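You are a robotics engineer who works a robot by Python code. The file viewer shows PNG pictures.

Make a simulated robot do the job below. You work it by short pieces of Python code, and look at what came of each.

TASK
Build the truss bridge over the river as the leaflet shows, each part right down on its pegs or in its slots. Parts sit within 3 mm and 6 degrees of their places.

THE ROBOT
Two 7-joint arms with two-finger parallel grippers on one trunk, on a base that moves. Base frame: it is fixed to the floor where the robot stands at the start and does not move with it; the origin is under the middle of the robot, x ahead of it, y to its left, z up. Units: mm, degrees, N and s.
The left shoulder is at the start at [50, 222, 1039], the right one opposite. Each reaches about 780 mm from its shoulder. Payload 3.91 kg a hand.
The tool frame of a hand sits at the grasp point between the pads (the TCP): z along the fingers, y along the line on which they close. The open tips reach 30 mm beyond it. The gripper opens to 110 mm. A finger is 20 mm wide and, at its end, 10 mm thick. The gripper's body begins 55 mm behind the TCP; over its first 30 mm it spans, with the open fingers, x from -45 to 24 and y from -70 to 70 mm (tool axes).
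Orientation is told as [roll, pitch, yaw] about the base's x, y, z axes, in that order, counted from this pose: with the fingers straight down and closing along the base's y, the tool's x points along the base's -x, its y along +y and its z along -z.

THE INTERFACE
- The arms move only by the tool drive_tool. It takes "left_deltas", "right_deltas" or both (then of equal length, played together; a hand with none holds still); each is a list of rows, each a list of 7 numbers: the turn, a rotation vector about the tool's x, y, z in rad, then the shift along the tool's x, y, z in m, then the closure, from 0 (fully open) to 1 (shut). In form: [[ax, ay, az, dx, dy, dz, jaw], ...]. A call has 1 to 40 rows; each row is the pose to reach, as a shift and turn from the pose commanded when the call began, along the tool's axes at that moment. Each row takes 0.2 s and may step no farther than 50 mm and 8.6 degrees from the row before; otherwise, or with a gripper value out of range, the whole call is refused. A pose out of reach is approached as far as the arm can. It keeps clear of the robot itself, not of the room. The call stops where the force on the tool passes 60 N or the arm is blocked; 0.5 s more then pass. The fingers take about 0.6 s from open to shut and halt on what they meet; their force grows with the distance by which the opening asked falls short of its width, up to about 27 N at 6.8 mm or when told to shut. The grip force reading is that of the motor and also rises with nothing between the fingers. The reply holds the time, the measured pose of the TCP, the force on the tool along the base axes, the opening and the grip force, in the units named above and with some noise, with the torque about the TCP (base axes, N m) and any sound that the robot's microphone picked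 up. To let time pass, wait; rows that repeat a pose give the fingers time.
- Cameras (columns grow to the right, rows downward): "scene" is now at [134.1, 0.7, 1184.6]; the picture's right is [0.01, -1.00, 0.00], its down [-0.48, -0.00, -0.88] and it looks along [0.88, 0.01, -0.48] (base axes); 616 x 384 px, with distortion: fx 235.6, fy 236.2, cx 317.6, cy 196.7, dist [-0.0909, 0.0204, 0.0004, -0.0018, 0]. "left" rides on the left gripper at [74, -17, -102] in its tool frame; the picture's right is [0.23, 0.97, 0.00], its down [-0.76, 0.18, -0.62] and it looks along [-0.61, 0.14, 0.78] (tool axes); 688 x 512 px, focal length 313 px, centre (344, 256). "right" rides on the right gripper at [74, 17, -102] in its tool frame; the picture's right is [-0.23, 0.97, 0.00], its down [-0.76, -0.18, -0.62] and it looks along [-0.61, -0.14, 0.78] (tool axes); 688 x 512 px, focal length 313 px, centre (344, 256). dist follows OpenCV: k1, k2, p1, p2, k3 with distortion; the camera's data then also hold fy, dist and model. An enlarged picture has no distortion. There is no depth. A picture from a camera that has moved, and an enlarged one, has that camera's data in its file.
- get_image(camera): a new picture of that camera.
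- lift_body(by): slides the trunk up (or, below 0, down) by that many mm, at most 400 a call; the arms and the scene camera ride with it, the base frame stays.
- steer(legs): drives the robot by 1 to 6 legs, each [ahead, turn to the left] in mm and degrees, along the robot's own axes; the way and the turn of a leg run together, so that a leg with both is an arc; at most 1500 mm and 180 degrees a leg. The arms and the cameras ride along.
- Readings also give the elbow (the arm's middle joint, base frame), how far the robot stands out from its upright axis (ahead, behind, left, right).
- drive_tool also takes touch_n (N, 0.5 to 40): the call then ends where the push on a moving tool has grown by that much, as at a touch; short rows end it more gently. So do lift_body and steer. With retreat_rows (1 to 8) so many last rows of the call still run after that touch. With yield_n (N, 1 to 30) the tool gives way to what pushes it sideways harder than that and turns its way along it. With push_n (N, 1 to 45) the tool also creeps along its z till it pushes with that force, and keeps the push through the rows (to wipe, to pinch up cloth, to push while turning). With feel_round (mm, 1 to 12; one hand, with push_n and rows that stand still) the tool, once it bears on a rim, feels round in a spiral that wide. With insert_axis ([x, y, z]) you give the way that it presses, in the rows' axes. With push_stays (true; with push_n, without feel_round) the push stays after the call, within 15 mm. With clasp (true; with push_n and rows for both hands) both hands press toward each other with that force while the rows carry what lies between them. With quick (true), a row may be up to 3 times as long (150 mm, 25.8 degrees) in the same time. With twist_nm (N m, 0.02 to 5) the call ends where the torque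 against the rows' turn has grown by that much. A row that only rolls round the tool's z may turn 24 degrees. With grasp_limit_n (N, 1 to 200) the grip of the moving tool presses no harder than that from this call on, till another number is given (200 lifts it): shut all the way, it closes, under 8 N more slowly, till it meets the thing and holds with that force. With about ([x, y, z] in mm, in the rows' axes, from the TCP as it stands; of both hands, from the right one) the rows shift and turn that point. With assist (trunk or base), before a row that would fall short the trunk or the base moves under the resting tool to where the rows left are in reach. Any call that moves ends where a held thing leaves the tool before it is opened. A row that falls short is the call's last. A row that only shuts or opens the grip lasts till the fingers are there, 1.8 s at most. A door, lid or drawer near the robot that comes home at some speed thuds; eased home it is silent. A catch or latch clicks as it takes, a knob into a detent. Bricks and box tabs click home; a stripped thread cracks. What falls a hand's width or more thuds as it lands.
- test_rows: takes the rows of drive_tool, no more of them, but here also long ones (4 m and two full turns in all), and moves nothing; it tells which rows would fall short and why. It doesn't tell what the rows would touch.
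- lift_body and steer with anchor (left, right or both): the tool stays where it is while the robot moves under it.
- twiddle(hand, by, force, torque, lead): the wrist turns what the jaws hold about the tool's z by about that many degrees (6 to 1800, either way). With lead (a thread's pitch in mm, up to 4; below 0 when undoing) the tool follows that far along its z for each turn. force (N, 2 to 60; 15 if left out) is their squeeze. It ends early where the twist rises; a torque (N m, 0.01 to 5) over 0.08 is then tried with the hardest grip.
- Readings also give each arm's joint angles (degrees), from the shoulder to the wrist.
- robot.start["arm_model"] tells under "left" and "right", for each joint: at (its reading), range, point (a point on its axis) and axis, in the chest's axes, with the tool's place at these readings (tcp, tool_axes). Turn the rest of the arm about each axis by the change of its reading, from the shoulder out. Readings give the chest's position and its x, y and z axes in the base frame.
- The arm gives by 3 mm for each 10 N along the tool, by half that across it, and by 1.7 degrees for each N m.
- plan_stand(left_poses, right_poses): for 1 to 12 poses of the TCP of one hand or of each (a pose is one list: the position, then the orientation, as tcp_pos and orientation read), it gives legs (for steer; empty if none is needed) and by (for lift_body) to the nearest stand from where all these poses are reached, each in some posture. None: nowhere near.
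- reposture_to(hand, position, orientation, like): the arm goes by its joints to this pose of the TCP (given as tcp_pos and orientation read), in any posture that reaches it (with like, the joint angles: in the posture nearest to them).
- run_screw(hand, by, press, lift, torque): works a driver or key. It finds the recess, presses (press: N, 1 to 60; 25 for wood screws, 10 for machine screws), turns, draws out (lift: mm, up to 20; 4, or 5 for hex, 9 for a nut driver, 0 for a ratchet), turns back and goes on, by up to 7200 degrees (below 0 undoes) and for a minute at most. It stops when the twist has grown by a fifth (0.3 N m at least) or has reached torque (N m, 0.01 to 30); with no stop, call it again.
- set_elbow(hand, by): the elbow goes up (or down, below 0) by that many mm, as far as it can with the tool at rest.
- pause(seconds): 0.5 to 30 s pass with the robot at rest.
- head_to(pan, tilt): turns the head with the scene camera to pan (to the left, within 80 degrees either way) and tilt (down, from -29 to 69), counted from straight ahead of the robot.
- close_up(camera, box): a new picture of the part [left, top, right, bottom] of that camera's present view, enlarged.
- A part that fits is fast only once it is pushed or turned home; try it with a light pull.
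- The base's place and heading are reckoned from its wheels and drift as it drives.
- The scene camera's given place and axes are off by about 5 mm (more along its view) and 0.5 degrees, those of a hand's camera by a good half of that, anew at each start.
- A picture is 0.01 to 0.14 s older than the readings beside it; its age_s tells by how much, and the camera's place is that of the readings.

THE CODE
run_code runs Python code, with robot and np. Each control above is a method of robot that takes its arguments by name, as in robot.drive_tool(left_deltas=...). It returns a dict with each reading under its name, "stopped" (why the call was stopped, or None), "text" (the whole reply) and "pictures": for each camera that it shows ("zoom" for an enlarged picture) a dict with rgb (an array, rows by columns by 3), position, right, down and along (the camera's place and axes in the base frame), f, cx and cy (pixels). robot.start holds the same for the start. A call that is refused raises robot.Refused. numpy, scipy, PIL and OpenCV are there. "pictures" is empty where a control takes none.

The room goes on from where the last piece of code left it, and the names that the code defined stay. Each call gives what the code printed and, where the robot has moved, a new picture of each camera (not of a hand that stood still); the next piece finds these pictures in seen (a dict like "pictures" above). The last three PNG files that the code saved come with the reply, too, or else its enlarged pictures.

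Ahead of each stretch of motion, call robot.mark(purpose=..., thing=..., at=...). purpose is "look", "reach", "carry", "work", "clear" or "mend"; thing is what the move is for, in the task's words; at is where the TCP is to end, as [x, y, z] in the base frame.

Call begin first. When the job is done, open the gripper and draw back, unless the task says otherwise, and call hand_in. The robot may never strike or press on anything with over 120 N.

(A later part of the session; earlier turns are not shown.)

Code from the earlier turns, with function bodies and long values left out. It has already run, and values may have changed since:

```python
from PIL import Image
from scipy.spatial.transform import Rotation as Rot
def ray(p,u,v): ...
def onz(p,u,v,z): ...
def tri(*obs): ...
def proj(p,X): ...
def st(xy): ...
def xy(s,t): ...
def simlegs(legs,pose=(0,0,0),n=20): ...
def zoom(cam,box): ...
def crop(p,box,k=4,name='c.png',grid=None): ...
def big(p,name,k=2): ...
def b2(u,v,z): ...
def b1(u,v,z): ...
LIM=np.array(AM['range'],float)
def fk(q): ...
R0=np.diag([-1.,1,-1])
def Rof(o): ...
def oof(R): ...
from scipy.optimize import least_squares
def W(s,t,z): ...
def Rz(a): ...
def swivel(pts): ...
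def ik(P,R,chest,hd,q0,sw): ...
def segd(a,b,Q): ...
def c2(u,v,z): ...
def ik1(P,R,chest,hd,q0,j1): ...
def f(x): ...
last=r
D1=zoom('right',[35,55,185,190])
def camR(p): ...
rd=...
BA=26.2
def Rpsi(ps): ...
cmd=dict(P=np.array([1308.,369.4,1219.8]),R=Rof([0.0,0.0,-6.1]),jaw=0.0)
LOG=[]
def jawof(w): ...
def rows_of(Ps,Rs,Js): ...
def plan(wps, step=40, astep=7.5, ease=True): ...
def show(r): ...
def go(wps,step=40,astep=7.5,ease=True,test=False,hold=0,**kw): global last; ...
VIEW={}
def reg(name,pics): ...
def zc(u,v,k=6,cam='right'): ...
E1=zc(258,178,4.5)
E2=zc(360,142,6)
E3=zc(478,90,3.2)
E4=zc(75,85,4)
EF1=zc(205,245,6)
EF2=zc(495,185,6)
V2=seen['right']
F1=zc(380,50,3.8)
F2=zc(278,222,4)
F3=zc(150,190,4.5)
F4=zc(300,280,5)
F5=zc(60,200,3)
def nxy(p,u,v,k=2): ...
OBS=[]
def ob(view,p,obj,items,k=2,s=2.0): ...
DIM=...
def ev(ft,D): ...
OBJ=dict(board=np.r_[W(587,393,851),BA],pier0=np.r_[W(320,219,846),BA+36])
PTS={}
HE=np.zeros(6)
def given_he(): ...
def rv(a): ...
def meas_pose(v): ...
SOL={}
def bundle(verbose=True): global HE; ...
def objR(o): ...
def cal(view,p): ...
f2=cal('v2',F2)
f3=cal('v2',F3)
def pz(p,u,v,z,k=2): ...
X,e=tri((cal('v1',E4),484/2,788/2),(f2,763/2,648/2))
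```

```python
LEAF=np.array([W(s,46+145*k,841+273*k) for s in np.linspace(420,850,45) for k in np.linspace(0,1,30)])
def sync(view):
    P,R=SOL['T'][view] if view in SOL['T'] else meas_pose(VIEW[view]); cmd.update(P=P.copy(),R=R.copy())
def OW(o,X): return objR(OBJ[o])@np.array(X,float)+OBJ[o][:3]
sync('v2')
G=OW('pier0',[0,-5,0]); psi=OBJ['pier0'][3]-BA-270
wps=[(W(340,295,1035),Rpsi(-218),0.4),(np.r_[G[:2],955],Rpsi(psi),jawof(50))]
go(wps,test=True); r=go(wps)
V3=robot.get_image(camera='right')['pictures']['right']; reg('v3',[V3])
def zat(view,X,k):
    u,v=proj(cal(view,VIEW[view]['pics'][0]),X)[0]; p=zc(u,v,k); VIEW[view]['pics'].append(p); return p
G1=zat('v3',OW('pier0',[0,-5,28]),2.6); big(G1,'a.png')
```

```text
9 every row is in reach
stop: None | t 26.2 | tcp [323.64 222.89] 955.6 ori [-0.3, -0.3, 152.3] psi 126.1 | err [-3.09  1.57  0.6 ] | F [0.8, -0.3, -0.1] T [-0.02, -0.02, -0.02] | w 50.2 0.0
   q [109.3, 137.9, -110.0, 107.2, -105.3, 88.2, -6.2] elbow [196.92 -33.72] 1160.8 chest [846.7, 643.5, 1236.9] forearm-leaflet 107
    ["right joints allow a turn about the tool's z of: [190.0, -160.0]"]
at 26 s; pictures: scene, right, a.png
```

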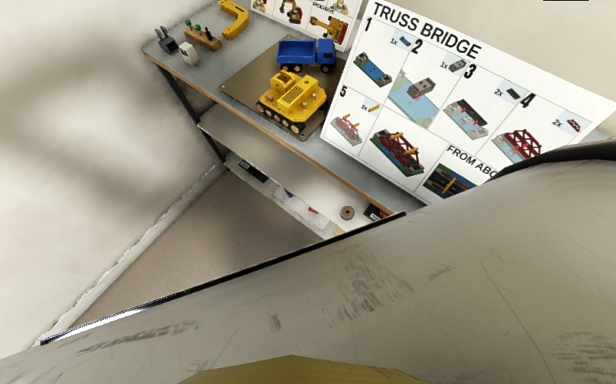

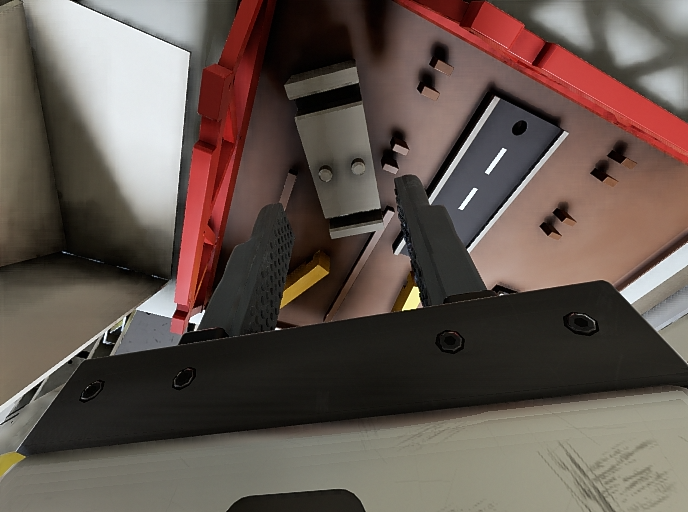

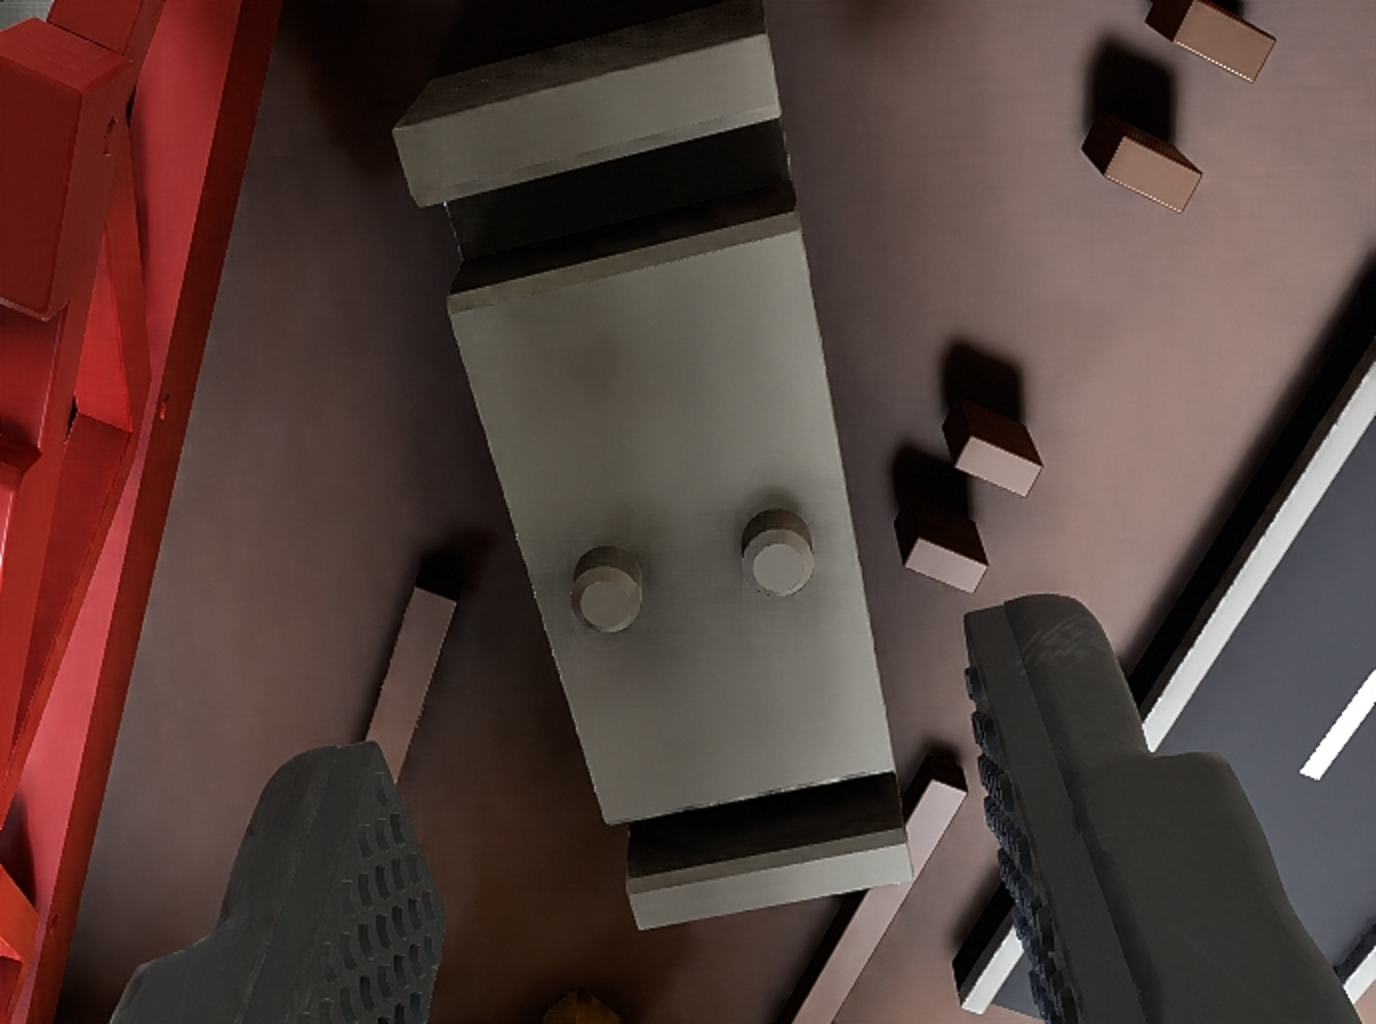

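```python
OBS[:]=[o for o in OBS if o[1]!='tool']; DIM['fo']=1.
ob('v1',EF1,'tool',[((10,'-55-fo',30),(873,153)),((-10,'-55-fo',30),(1092,547))],s=8)
ob('v1',EF2,'tool',[((10,'55+fo',30),(331,247)),((-10,'55+fo',30),(327,742))],s=8)
ob('v3',G1,'tool',[((10,'-25.05-fo',30),(377,740)),((10,'25.05+fo',30),(963,614))],s=5)
ob('v3',G1,'pier0',[(('pp',0,'Hp'),(604,603)),(('-pp',0,'Hp'),(777,567)),(('-pw','-wa','H1'),(768,33)),(('pw','-wa','H1'),(392,130)),(('-pw','-ps','H1'),(802,230)),(('pw','-ps','H1'),(449,314)),(('pw','wa','H1'),(639,930)),(('-pw','wa','H1'),(914,880))],s=2.5)
ob('v3',V3,'pt',[('foot',(189.5,52.5))],k=1,s=.7)
ob('v3',G1,'pt',[('trAtop',(83,96))],s=5)
bundle()
Pm,Rm=np.array(VIEW['v2']['r']['right_tcp_pos']),None
for v in ('v0','v1','v2','v3'):
    P,R=SOL['T'][v]; c=VIEW[v]['cmd']; print(v,P-c['P'],oof(R),oof(c['R']))
    r=VIEW[v]['r']; a,b,_,_=fk(r['right_joint angles']); Rc=np.array(r['chest axes']).T; print('   fk',Rc@a+r['chest position']-P,oof(Rc@b),r['robot x, y, heading'],r['chest axes'])
g1=cal('v3',G1)
for uv in [(917,540),(903,566),(971,438),(954,467),(416,588),(457,602)]:
    X=onz(g1,uv[0]/2,uv[1]/2,OBJ['pier0'][2]+13.6); print(objR(OBJ['pier0']).T@(X-OBJ['pier0'][:3]))
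```

```text
rms 0.53 HE [-1.53  0.19  4.77 -0.11 -0.06 -0.08] sd [0.49 0.31 0.76 0.08 0.08 0.12] th [ 71.91  17.76 -97.59]
{'L': 159.5, 'Wd': 71.6, 'xo': 157.7, 'xi': 126.0, 'wr': 28.0, 'wa': 49.9, 'xl': 104.1, 'H1': 27.5, 'H2': 36.0, 'xp': 115.9, 'Hp': 34.6, 'yp': 24.1, 'hp': 9.8, 'pw': 18.8, 'pp': 10.0, 'ps': 32.1, 'fo': 1.1}
v0 [ 0.02  0.11 -0.07  0.01  0.01  0.01]
v1 [-0.12 -0.28  0.26 -0.01 -0.03 -0.06]
v2 [ 0.07  0.29 -0.17  0.03  0.    0.05]
v3 [ 0.04 -0.12 -0.02 -0.    0.   -0.  ]
board (array([590.72, 391.05]), np.float64(850.8), np.float64(-1.58), array([], dtype=float64)) sd [0.45 0.56 1.33 0.12]
pier0 (array([323.52, 221.8 ]), np.float64(845.16), np.float64(35.65), array([], dtype=float64)) sd [0.63 0.45 1.28 0.18]
trAtop [384.92 255.95] 920.3
trAtop2 [393.14 256.3 ] 921.7
foot [424.31 239.57] 843.8
dash1b [227.5  236.82] 852.3
dash1 [229.13 219.32] 853.9
v0 [-0.35 -0.2  -0.25] [ 0.02  0.01 -6.07] [ 0.   0.  -6.1]
   fk [ 0.68  0.32 -0.69] [-0.02  0.02 -6.18] [843.8, 640.9, -5.9] [[0.9944, -0.1061, -0.0008], [0.1061, 0.9944, 0.0], [0.0008, -0.0001, 1.0]]
v1 [-1.28 -0.9   0.14] [  0.2    0.08 -71.96] [  0.    0.  -71.8]
   fk [ 0.57  0.65 -0.05] [  0.12   0.01 -72.  ] [844.3, 640.9, -5.9] [[0.9944, -0.1061, -0.0001], [0.1061, 0.9944, -0.0001], [0.0001, 0.0001, 1.0]]
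v2 [-0.98 -0.1  -0.37] [   0.28    0.04 -154.07] [   0.     0.  -153.8]
   fk [ 0.65  0.74 -0.01] [   0.27   -0.04 -154.08] [844.3, 640.9, -5.9] [[0.9944, -0.1061, 0.0001], [0.1061, 0.9944, 0.0], [-0.0001, 0.0, 1.0]]
v3 [-1.9   0.54  0.83] [ -0.31  -0.29 152.24] [  0.     0.   151.74]
   fk [ 0.19  0.12 -0.17] [ -0.29  -0.29 152.18] [844.3, 640.9, -5.9] [[0.9944, -0.1061, 0.0], [0.1061, 0.9944, 0.0], [0.0, 0.0, 1.0]]
[-26.41   9.32  13.6 ]
[-24.23  12.3   13.6 ]
[-34.42  -1.81  13.6 ]
[-32.02   1.22  13.6 ]
[36.26  1.77 13.6 ]
[31.79  4.71 13.6 ]
at 26 s; pictures: none, as the robot has not moved
```

```python
sync('v3')
G=OW('pier0',[0,-4,45.5]); psi=OBJ['pier0'][3]-BA-270
robot.mark(purpose='reach',thing='the pier',at=list(G))
r=go([(G+[0,0,22],Rpsi(psi),jawof(48)),(G,Rpsi(psi),jawof(46))],step=18)
assert not r['stopped'] and abs(r['right_wrist_force'][2])<3
r=go([(G,Rpsi(psi),1.0)],ease=False)
def snap(name):
    p=robot.get_image(camera='right')['pictures']['right']; reg(name,[p]); return p
snap('v4'); H1=zat('v4',OW('pier0',[0,-14,28]),1.9); big(H1,'a.png')
```

```text
stop: None | t 27.6 | tcp [325.36 225.74] 890.2 ori [0.0, 0.2, 151.8] psi 125.6 | err [-0.13 -0.84 -0.46] | F [0.5, -0.3, 0.3] T [-0.01, -0.02, -0.02] | w 46.9 0.0
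   q [107.9, 134.8, -122.9, 102.1, -107.2, 73.5, -4.4] elbow [201.67 -18.01] 1166.2 chest [846.1, 642.3, 1237.5] forearm-leaflet 106
    ["right joints allow a turn about the tool's z of: [180.0, -170.0]"]
stop: None | t 28.5 | tcp [325.23 225.56] 890.2 ori [0.1, 0.2, 151.7] psi 125.5 | err [-0.33 -0.74 -0.46] | F [-0.3, -0.1, -0.8] T [0.0, 0.01, -0.02] | w 37.2 27.2
   q [107.9, 134.8, -122.9, 102.1, -107.2, 73.5, -4.4] elbow [201.67 -18.01] 1166.2 chest [846.0, 642.4, 1237.5] forearm-leaflet 105
    ["right joints allow a turn about the tool's z of: [180.0, -170.0]"]
at 29 s; pictures: scene, right, a.png
```

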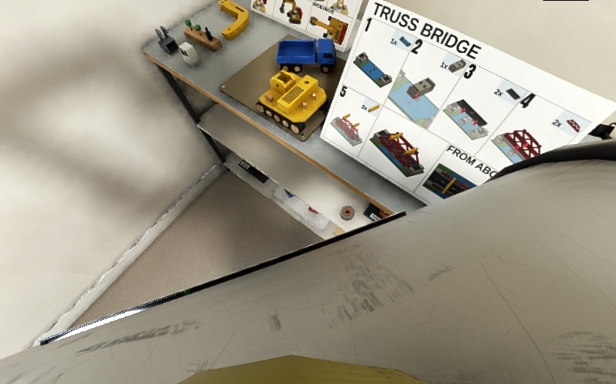

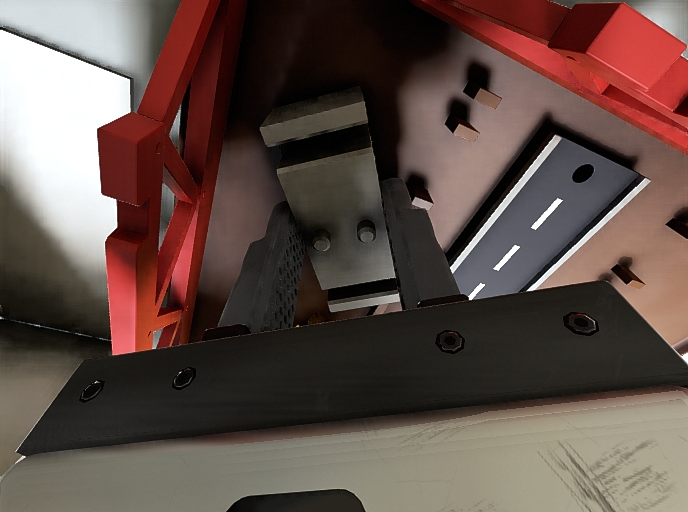

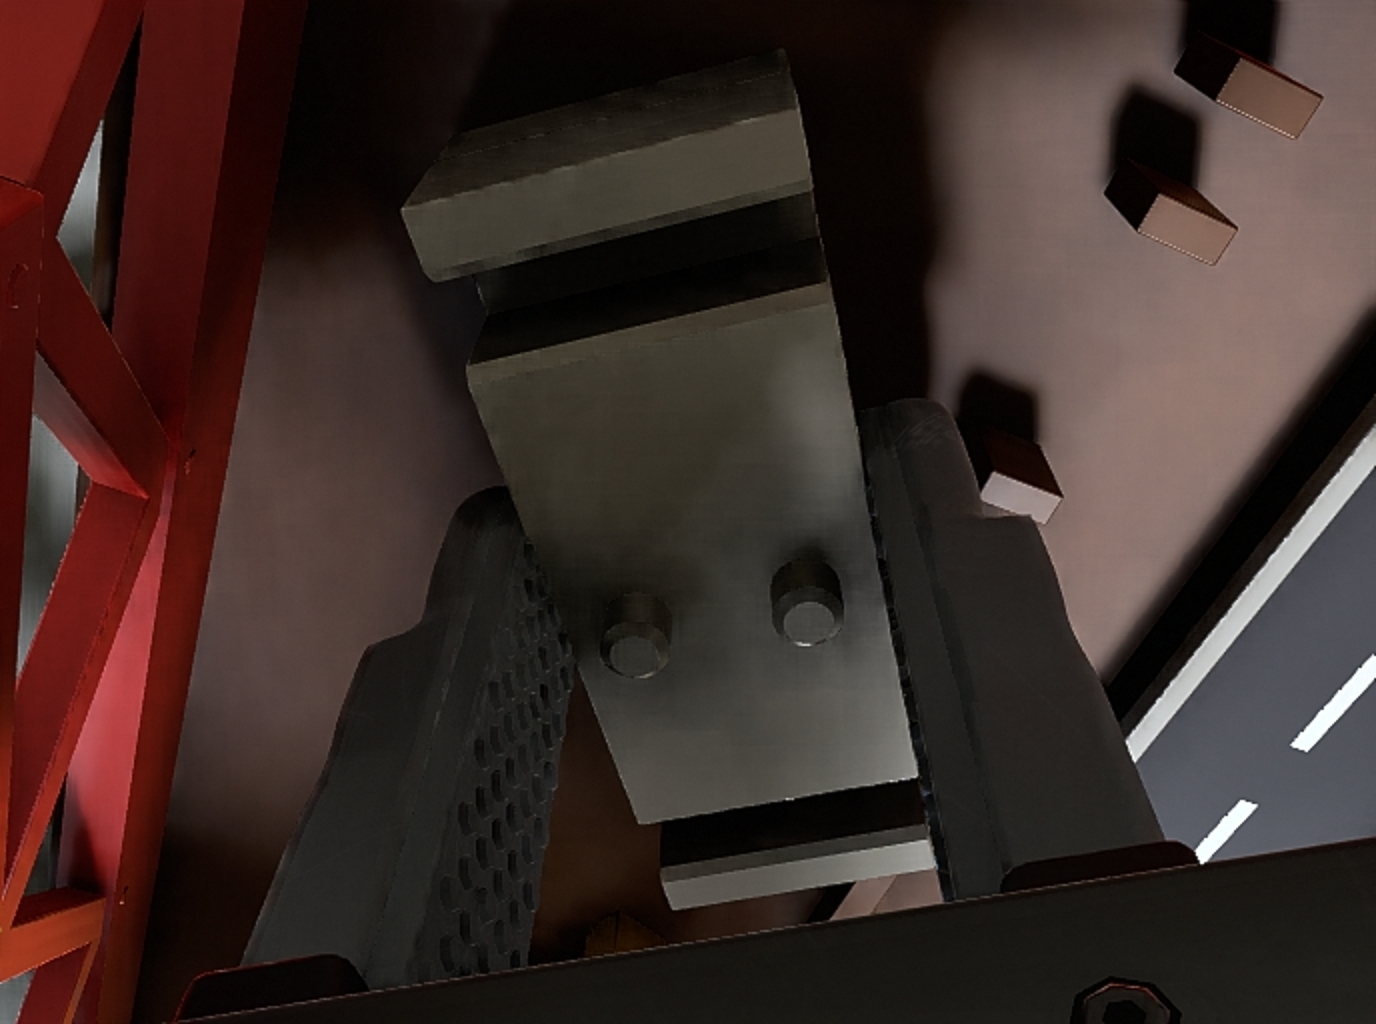

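```python
def predict(Ps,Rs,r0,wt=np.ones(7)):
    q=np.array(r0['right_joint angles'],float); Rc=np.array(r0['chest axes']).T; ch=np.array(r0['chest position']); out=[]
    for P,R in zip(Ps,Rs):
        p=Rc.T@(P-ch);Rr=Rc.T@R
        for g in (.2,.25,.33,.5,1,1):
            a,b,pts,ax=fk(q); J=np.vstack([np.cross(ax,a-pts).T,200*ax.T])
            e=np.r_[p-a,200*Rot.from_matrix(Rr@b.T).as_rotvec()]*g; w=wt.copy()
            for it in range(3):
                dq=np.degrees(w*(np.linalg.pinv(J*w)@e)); bad=((q+dq<LIM[:,0]+2)&(dq<0))|((q+dq>LIM[:,1]-2)&(dq>0))
                if not bad.any(): break
                w[bad]=0
            q=q+dq
        pts=fk(q)[2]@Rc.T+ch
        out.append((q.copy(),pts,segd(pts[1],pts[3],LEAF),segd(pts[3],pts[5],LEAF),handd(P,R)))
    return out
BOX=[((-45,-72,-110),(26,72,-55)),((-38,-38,-150),(38,38,-105)),((40,-10,-140),(104,45,-85))]
def handd(P,R,Q=None,boxes=None):
    Q=LEAF if Q is None else Q; X=(Q-P)@R
    return min(np.linalg.norm(np.maximum(0,np.maximum(np.array(a)-X,X-np.array(b))),axis=1).min() for a,b in (boxes or BOX))
from scipy.spatial.transform import Slerp
for a,b in [('v0','v1'),('v1','v2'),('v2','v3'),('v3','v4')]:
    A,B=meas_pose(VIEW[a]),meas_pose(VIEW[b]); k=np.linspace(0,1,12)[1:]
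    o=predict(A[0]+k[:,None]*(B[0]-A[0]),Slerp([0,1],Rot.from_matrix([A[1],B[1]]))(k).as_matrix(),VIEW[a]['r'])
    print(o[-1][0].round(1),VIEW[b]['r']['right_joint angles'])
def check(wps,every=2,**kw):
    Ps,Rs,_=plan(wps,**kw); o=predict(Ps,Rs,last)
    for i,(P,x) in enumerate(zip(Ps,o)):
        if i%every==0 or i==len(Ps)-1: print(st(P).round(),P[2].round(),x[0].round(),'elbow',st(x[1][3]).round(),x[1][3][2].round(),'upper/fore/hand',np.round(x[2:]))
    print('min',np.min([x[2:] for x in o],0).round())
psiB=OBJ['board'][3]-BA
T=OW('board',[0,-4,45.5])
wps=[(np.r_[G[:2],975],Rpsi(psi),1),(W(380,325,1020),Rpsi(-245),1),(W(500,385,1015),Rpsi(-262),1),(T+[0,0,85],Rpsi(psiB-270),1)]
check(wps+[(T,Rpsi(psiB-270),1)])
```

```text
[  94.8   83.2  -79.5   82.5  -91.3  105.1 -114.9] [104.7, 83.2, -90.7, 82.6, -90.0, 103.9, -114.7]
[103.5 106.4 -92.4  85.  -94.9  99.9 -53.7] [105.2, 106.3, -93.6, 85.2, -95.4, 100.4, -53.5]
[ 104.8  136.8 -109.5  107.2 -102.7   84.8   -5.5] [109.3, 137.9, -110.0, 107.2, -105.3, 88.2, -6.2]
[ 113.9  137.5 -122.5  102.  -110.8   78.6   -6.3] [107.9, 134.8, -122.9, 102.1, -107.2, 73.5, -4.4]
[326. 225.] 914.0 [ 106.  135. -118.  105. -105.   77.   -4.] elbow [197. -24.] 1174.0 upper/fore/hand [283. 101.  50.]
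[326. 226.] 980.0 [ 102.  136. -105.  109. -100.   87.   -3.] elbow [192. -29.] 1190.0 upper/fore/hand [290. 115.  31.]
[357. 291.] 1014.0 [ 104.  123. -101.   97.  -97.   91.    4.] elbow [219.  38.] 1199.0 upper/fore/hand [253. 137.  34.]
[406. 346.] 1020.0 [ 106.  108. -105.   84.  -95.   90.   14.] elbow [261.  96.] 1212.0 upper/fore/hand [205. 132.  88.]
[478. 380.] 1017.0 [ 105.   94. -110.   75.  -90.   85.   27.] elbow [315. 142.] 1230.0 upper/fore/hand [163. 123. 131.]
[560. 392.] 1003.0 [ 101.   80. -113.   67.  -83.   79.   40.] elbow [379. 173.] 1243.0 upper/fore/hand [137. 122. 153.]
[591. 395.] 960.0 [  94.   73. -115.   61.  -78.   72.   45.] elbow [415. 183.] 1236.0 upper/fore/hand [122. 110. 163.]
[591. 395.] 896.0 [  83.   68. -116.   54.  -72.   63.   42.] elbow [438. 186.] 1213.0 upper/fore/hand [100.  82. 178.]
min [100.  82.  31.]
at 29 s; pictures: none, as the robot has not moved
```

```python
wps=[(W(322,228,975),Rpsi(psi),1),(W(372,330,1018),Rpsi(-245),1),(W(500,385,1012),Rpsi(-262),1),(T+[0,0,60],Rpsi(psiB-270),1)]
robot.mark(purpose='carry',thing='the pier',at=list(T))
go(wps,test=True); r=go(wps)
snap('v5')
```

```text
13 every row is in reach
stop: stopped in row 13 (right hand): the held thing left the tool; the commanded pose is now the measured one | t 31.5 | tcp [585.57 396.35] 958.0 ori [0.0, 0.0, 114.8] psi 88.6 | err [-3.94 -3.4   1.7 ] | F [-0.4, -0.3, -0.6] T [-0.01, -0.03, 0.01] | w 0.3 19.5
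   q [93.9, 73.2, -115.9, 60.6, -77.7, 71.4, 44.2] elbow [414.29 180.01] 1234.4 chest [845.2, 642.8, 1237.0] forearm-leaflet 108
    ["right joints allow a turn about the tool's z of: [130.0, -210.0]", 'heard: thud', 'stopped in row 13 (right hand): the held thing left the tool; the commanded pose is now the measured one']
at 32 s; pictures: scene, right
```

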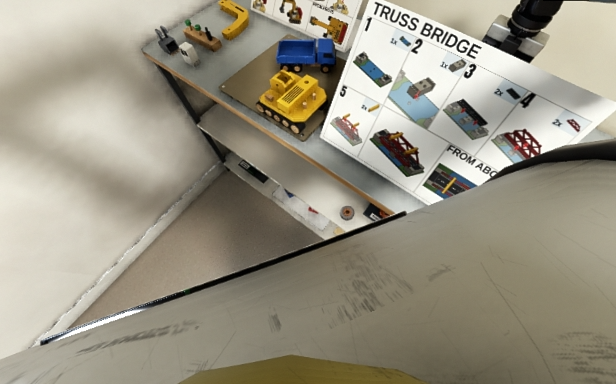

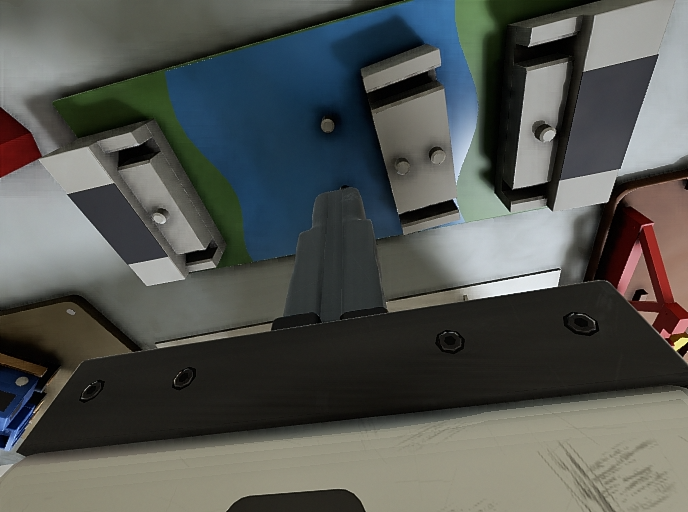

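```python
V5=VIEW['v5']['pics'][0]
I1=zc(395,138,2.5);I2=zc(580,110,2.4);I3=zc(140,195,2.6); VIEW['v5']['pics']+=[I1,I2,I3]
def big(p,name,k=2,gamma=1.0):
    a=p['rgb'] if gamma==1 else (255*(p['rgb']/255.)**gamma).astype(np.uint8)
    im=Image.fromarray(a); im.resize((im.width*k,im.height*k),Image.BICUBIC).save(name)
big(I1,'a.png',gamma=.8);big(I2,'b.png',gamma=.8);big(I3,'c.png',gamma=.8)
print(LOG[-2]['text'])
```

```text
time: 28.5
left_tcp_pos: [1115.5, 710.5, 1301.9]
left_orientation: [-0.1, 0.0, -6.0]
left_wrist_force: [-0.8, -0.6, 0.3]
left_mean force: [-0.04, 0.07, 0.0]
left_torque: [-0.01, 0.0, -0.02]
left_width: 110.0
left_grasp_force: 0.1
left_joint angles: [123.4, 32.5, -70.7, 113.7, 133.2, -108.7, 93.8]
left_elbow: [1147.3, 978.3, 1388.3]
right_tcp_pos: [885.4, 49.2, 890.2]
right_orientation: [0.1, 0.2, 151.7]
right_wrist_force: [-0.3, -0.1, -0.8]
right_mean force: [0.06, 0.09, 0.12]
right_torque: [0.0, 0.01, -0.02]
right_width: 37.2
right_grasp_force: 27.2
right_joint angles: [107.9, 134.8, -122.9, 102.1, -107.2, 73.5, -4.4]
right_elbow: [667.0, 213.2, 1166.2]
right joints allow a turn about the tool's z of: [180.0, -170.0]
trunk travel left (down, up): [-479.0, 4.0]
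robot x, y, heading: [844.3, 640.9, -5.9]
stands out: [329.0, 293.0, 431.0, 653.0]
chest position: [846.0, 642.4, 1237.5]
chest axes: [[0.9944, -0.1061, 0.0], [0.1061, 0.9944, 0.0], [0.0, 0.0, 1.0]]
head pan, tilt: [-20.0, 66.1]
at 32 s; pictures: a.png, b.png, c.png
```

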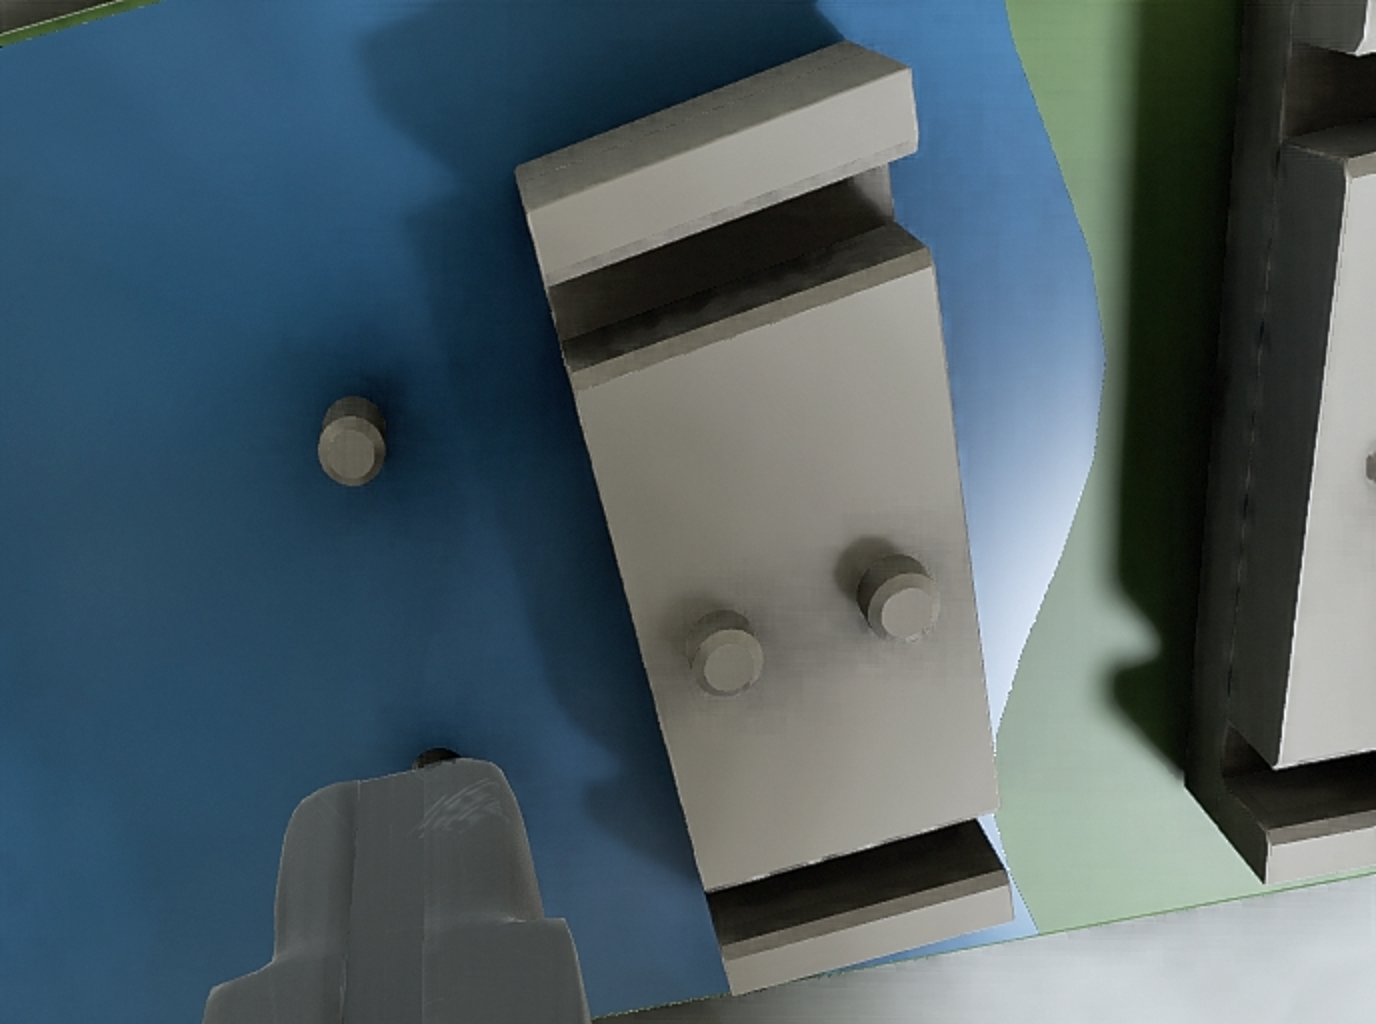

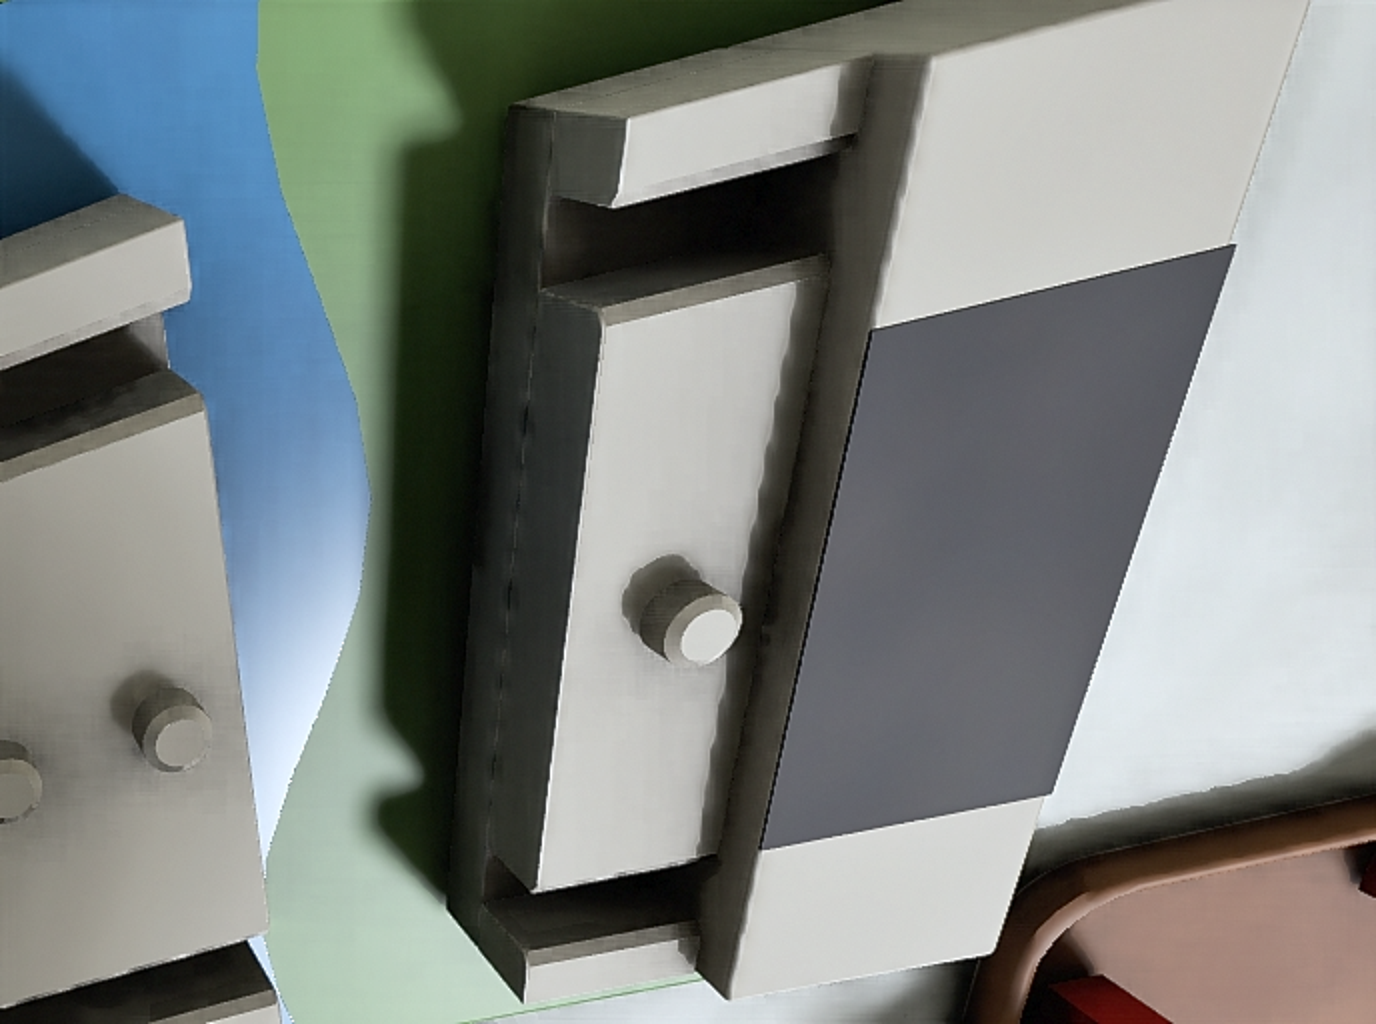

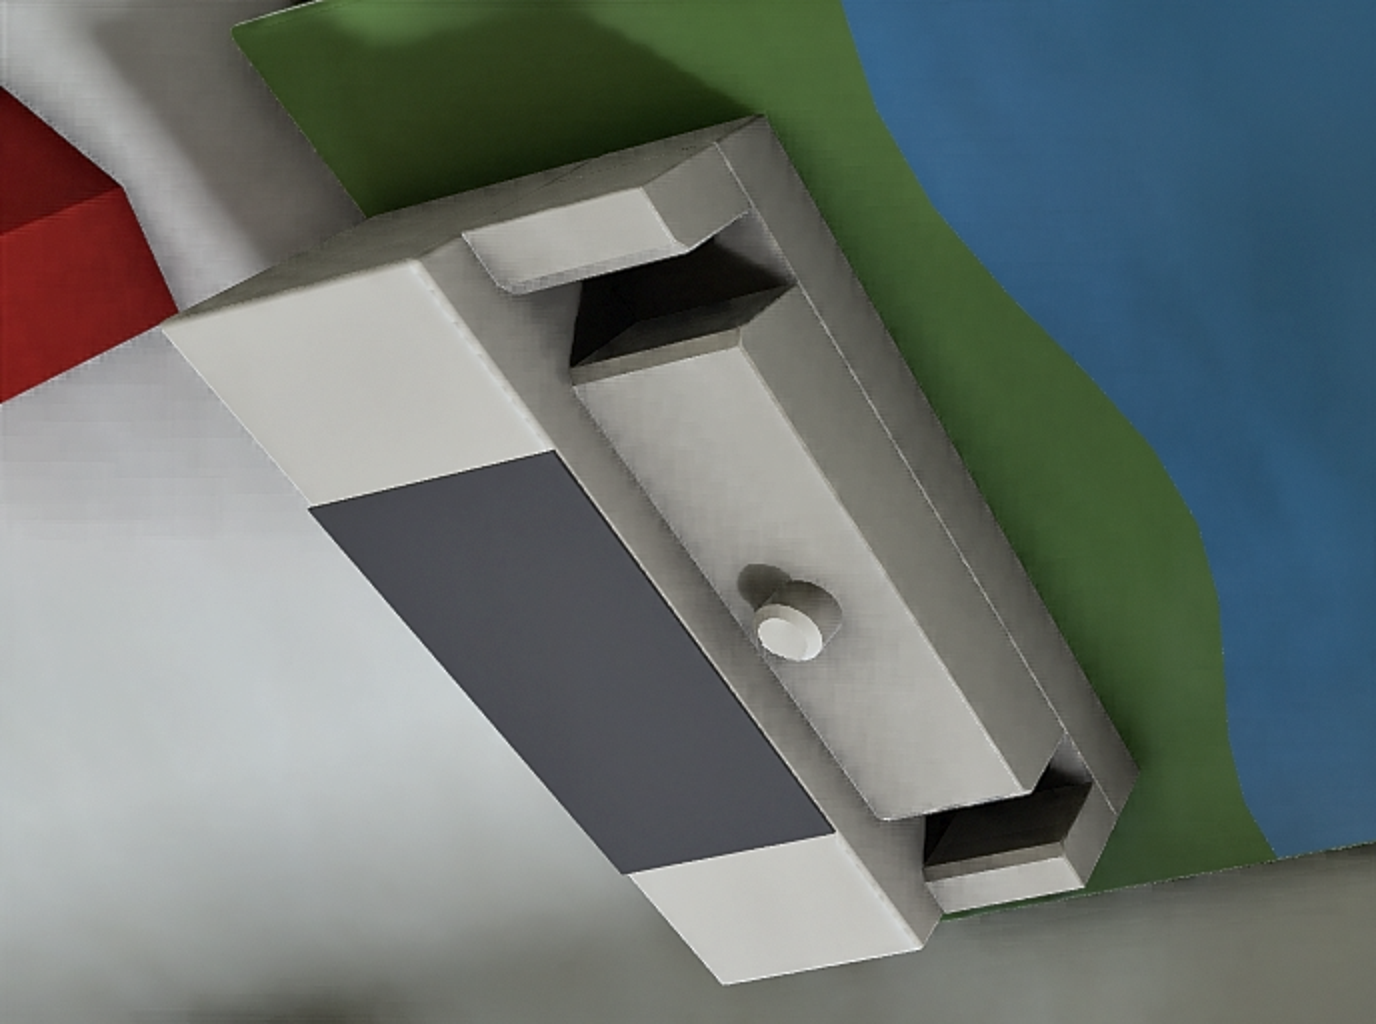

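```python
DIM.update(H0=10,ys1=33.5,ys2=42.5)
ob('v5',I1,'board',[((0,'-yp','hp'),(351,455))])
ob('v5',I2,'board',[(('-xp',0,'Hp'),(709,635)),(('-xi','-wr','H2'),(873,329)),(('-xo','-wr','H2'),(1237,243)),(('-xo','wr','H2'),(1053,794)),(('-xi','wr','H2'),(762,851)),(('-xl','-wa','H1'),(627,119)),(('-xl','wa','H1'),(525,1002)),(('-xl','wa',0),(446,909))],s=2.5)
ob('v5',I3,'board',[(('xp',0,'Hp'),(783,638)),(('xi','-wr','H2'),(553,450)),(('xo','-wr','H2'),(307,509)),(('xo','wr','H2'),(624,875)),(('xi','wr','H2'),(834,832)),(('xl','-wa','H1'),(642,187)),(('xl','wa','H1'),(1085,888)),(('xl','wa',0),(1140,769)),(('xl','-wa',0),(764,114)),(('L','-Wd',0),(230,31)),
  (('xl','-ys2','H0'),(750,211)),(('xl','-ys1','H0'),(795,284)),(('xl','ys1','H0'),(1064,728)),(('xl','ys2','H0'),(1094,780))],s=2.5)
OBJ['pier1']=np.r_[OW('board',[-50,0,0]),BA+3]
ob('v5',I1,'pier1',[(('pp',0,'Hp'),(729,667)),(('-pp',0,'Hp'),(908,612)),(('-pw','-wa','H1'),(911,68)),(('pw','-wa','H1'),(528,212)),(('-pw','-ps','H1'),(933,264)),(('pw','-ps','H1'),(577,392)),(('pw','wa','H1'),(733,995)),(('-pw','wa','H1'),(1014,918)),(('pw','-wa',0),(515,169)),(('-pw','-wa',0),(845,40))],s=2.5)
bundle()
print(objR(OBJ['board']).T@(OBJ['pier1'][:3]-OBJ['board'][:3]))
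```

```text
rms 0.53 HE [-2.13  0.57  5.07 -0.08 -0.02 -0.02] sd [0.38 0.26 0.58 0.06 0.07 0.09] th [ 71.64  17.86 -97.26]
  bad ('v1', 'board', ('-xo', 'wa', 'H2-.3')) [-1.94  1.19]
{'L': 159.7, 'Wd': 71.7, 'xo': 157.9, 'xi': 126.1, 'wr': 28.0, 'wa': 49.9, 'xl': 104.3, 'H1': 27.9, 'H2': 36.4, 'xp': 116.1, 'Hp': 35.1, 'yp': 24.0, 'hp': 10.2, 'pw': 18.8, 'pp': 10.0, 'ps': 32.1, 'fo': 1.0, 'H0': 12.6, 'ys1': 33.3, 'ys2': 42.4}
v1 [-0.23 -0.28  0.47 -0.01 -0.05 -0.05]
v2 [ 0.18  0.17 -0.07  0.03  0.01  0.06]
v3 [ 0.14 -0.29 -0.08 -0.    0.   -0.01]
v5 [-0.22  0.31 -0.29 -0.02 -0.01 -0.04]
board (array([590.59, 391.36]), np.float64(849.96), np.float64(-1.62), array([], dtype=float64)) sd [0.34 0.34 0.87 0.09]
pier0 (array([323.28, 221.78]), np.float64(844.31), np.float64(35.59), array([], dtype=float64)) sd [0.52 0.43 0.91 0.15]
pier1 (array([541.82, 389.46]), np.float64(849.61), np.float64(4.16), array([], dtype=float64)) sd [0.37 0.35 1.01 0.16]
trAtop [384.63 256.  ] 919.9
trAtop2 [392.88 256.37] 921.3
foot [424.12 239.62] 843.3
dash1b [227.23 236.72] 852.0
dash1 [228.86 219.21] 853.5
[-48.8    0.52  -0.35]
at 32 s; pictures: none, as the robot has not moved
```

```python
sync('v5')
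G=OW('pier1',[0,0,36]); psi=OBJ['pier1'][3]-BA-270
wps=[(G+[0,0,48],Rpsi(psi),jawof(54)),(G,Rpsi(psi),jawof(54))]
check(wps,step=16)
robot.mark(purpose='mend',thing='the pier',at=list(G))
r=go(wps,step=16)
assert not r['stopped'] and abs(r['right_wrist_force'][2])<3
snap('v6'); P,R=meas_pose(VIEW['v6']); print(P-G)
r=go([(G,Rpsi(psi),1.0)],ease=False)
snap('v7'); H2=zat('v7',OW('pier1',[0,-14,28]),1.9); big(H2,'a.png',gamma=.75)
```

```text
[577. 395.] 956.0 [  94.   75. -116.   62.  -78.   71.   43.] elbow [406. 180.] 1235.0 upper/fore/hand [122. 107. 165.]
[547. 390.] 943.0 [  93.   79. -117.   65.  -79.   69.   39.] elbow [384. 174.] 1232.0 upper/fore/hand [125. 100. 161.]
[542. 389.] 924.0 [  90.   78. -118.   64.  -77.   66.   36.] elbow [387. 175.] 1228.0 upper/fore/hand [120.  93. 163.]
[542. 389.] 894.0 [  85.   75. -119.   60.  -73.   61.   34.] elbow [400. 178.] 1220.0 upper/fore/hand [108.  82. 173.]
[542. 389.] 886.0 [  84.   75. -119.   59.  -72.   59.   33.] elbow [404. 179.] 1217.0 upper/fore/hand [105.  78. 176.]
min [105.  78. 161.]
stop: None | t 34.3 | tcp [543.31 389.38] 885.1 ori [-0.2, 0.1, 120.3] psi 94.1 | err [ 1.3   0.73 -0.51] | F [-0.3, -0.2, -0.1] T [0.0, 0.0, -0.04] | w 55.0 0.1
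   q [82.3, 74.8, -117.2, 59.3, -72.5, 59.5, 33.9] elbow [401.8  177.54] 1216.6 chest [845.6, 642.8, 1236.9] forearm-leaflet 78
    ["right joints allow a turn about the tool's z of: [140.0, -200.0]"]
[ 1.37  0.81 -1.16]
stop: None | t 34.8 | tcp [541.83 388.99] 885.6 ori [0.1, 0.1, 120.2] psi 94.0 | err [-0.2   0.43 -0.01] | F [0.6, 0.3, 0.2] T [-0.03, -0.02, 0.0] | w 37.6 26.5
   q [82.3, 74.9, -117.2, 59.3, -72.5, 59.5, 33.9] elbow [405.68 176.89] 1216.9 chest [845.5, 642.7, 1236.9] forearm-leaflet 78
    ["right joints allow a turn about the tool's z of: [140.0, -200.0]"]
at 35 s; pictures: scene, right, a.png
```

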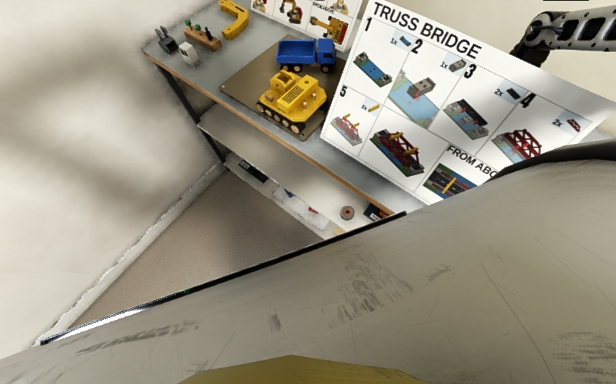

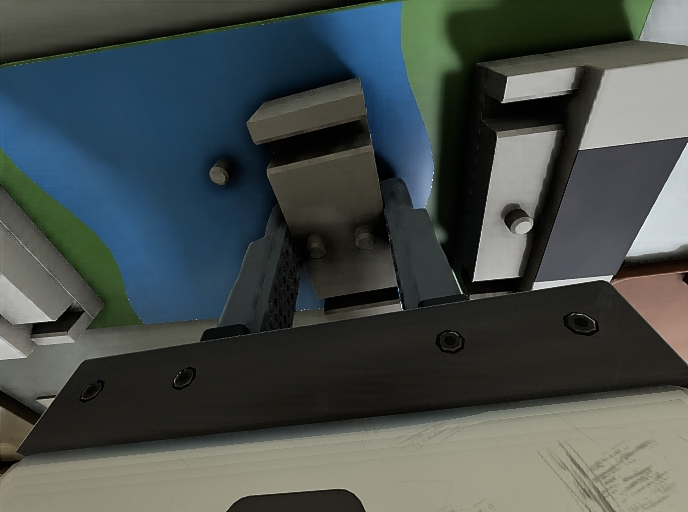

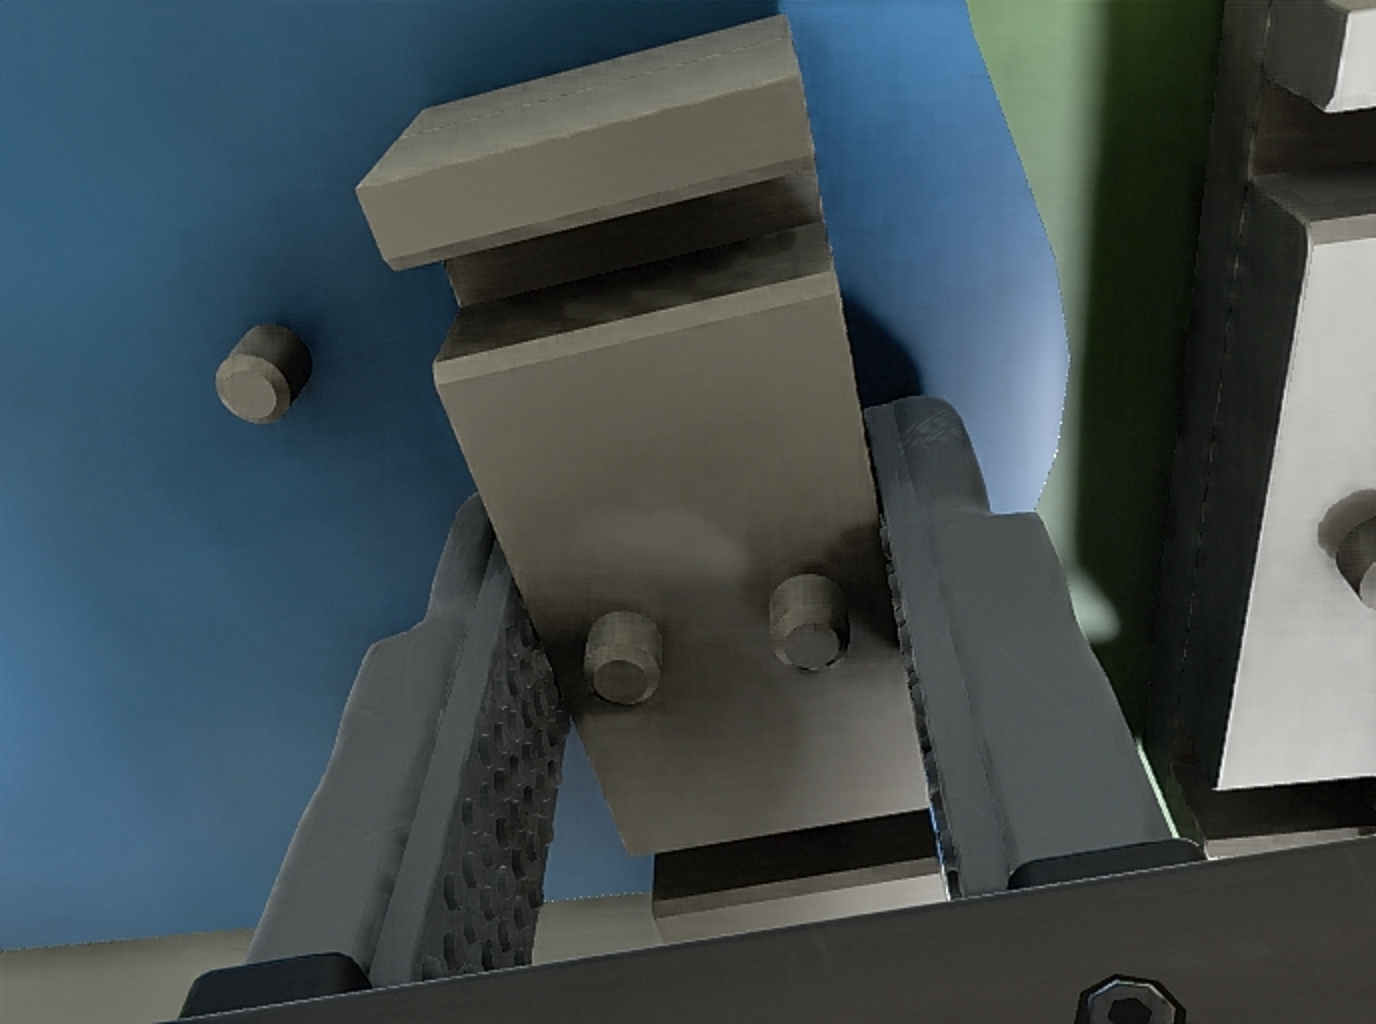

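```python
psiB=OBJ['board'][3]-BA
T=OW('board',[0,0,36])
wps=[(G+[0,0,20],Rpsi(psi),1),((G+T)/2+[0,0,24],Rpsi((psi+psiB-270)/2),1),(T+[0,0,16],Rpsi(psiB-270),1)]
robot.mark(purpose='carry',thing='the pier',at=list(T))
r=go(wps,step=14)
snap('v8'); J1=zat('v8',OW('board',[0,-14,28+16]),1.9); J2=zat('v8',OW('board',[-125,0,30]),2.0); J3=zat('v8',OW('board',[125,-5,30]),2.6)
big(J1,'a.png',gamma=.75);big(J2,'b.png',gamma=.8);big(J3,'c.png',gamma=.8)
print(J1['cx'],J1['cy'],H2['cx'],H2['cy'])
```

```text
stop: None | t 36.6 | tcp [591.54 392.83] 902.0 ori [0.2, 0.0, 114.6] psi 88.4 | err [ 1.5  -0.89  0.04] | F [-0.5, 0.5, -0.9] T [0.04, 0.02, -0.02] | w 37.6 26.8
   q [83.8, 68.8, -115.0, 55.9, -73.5, 63.6, 43.0] elbow [436.46 184.34] 1217.3 chest [845.6, 642.7, 1236.9] forearm-leaflet 85
    ["right joints allow a turn about the tool's z of: [130.0, -210.0]"]
355.9 343.1 363.7 346.7
at 37 s; pictures: scene, right, a.png, b.png, c.png
```

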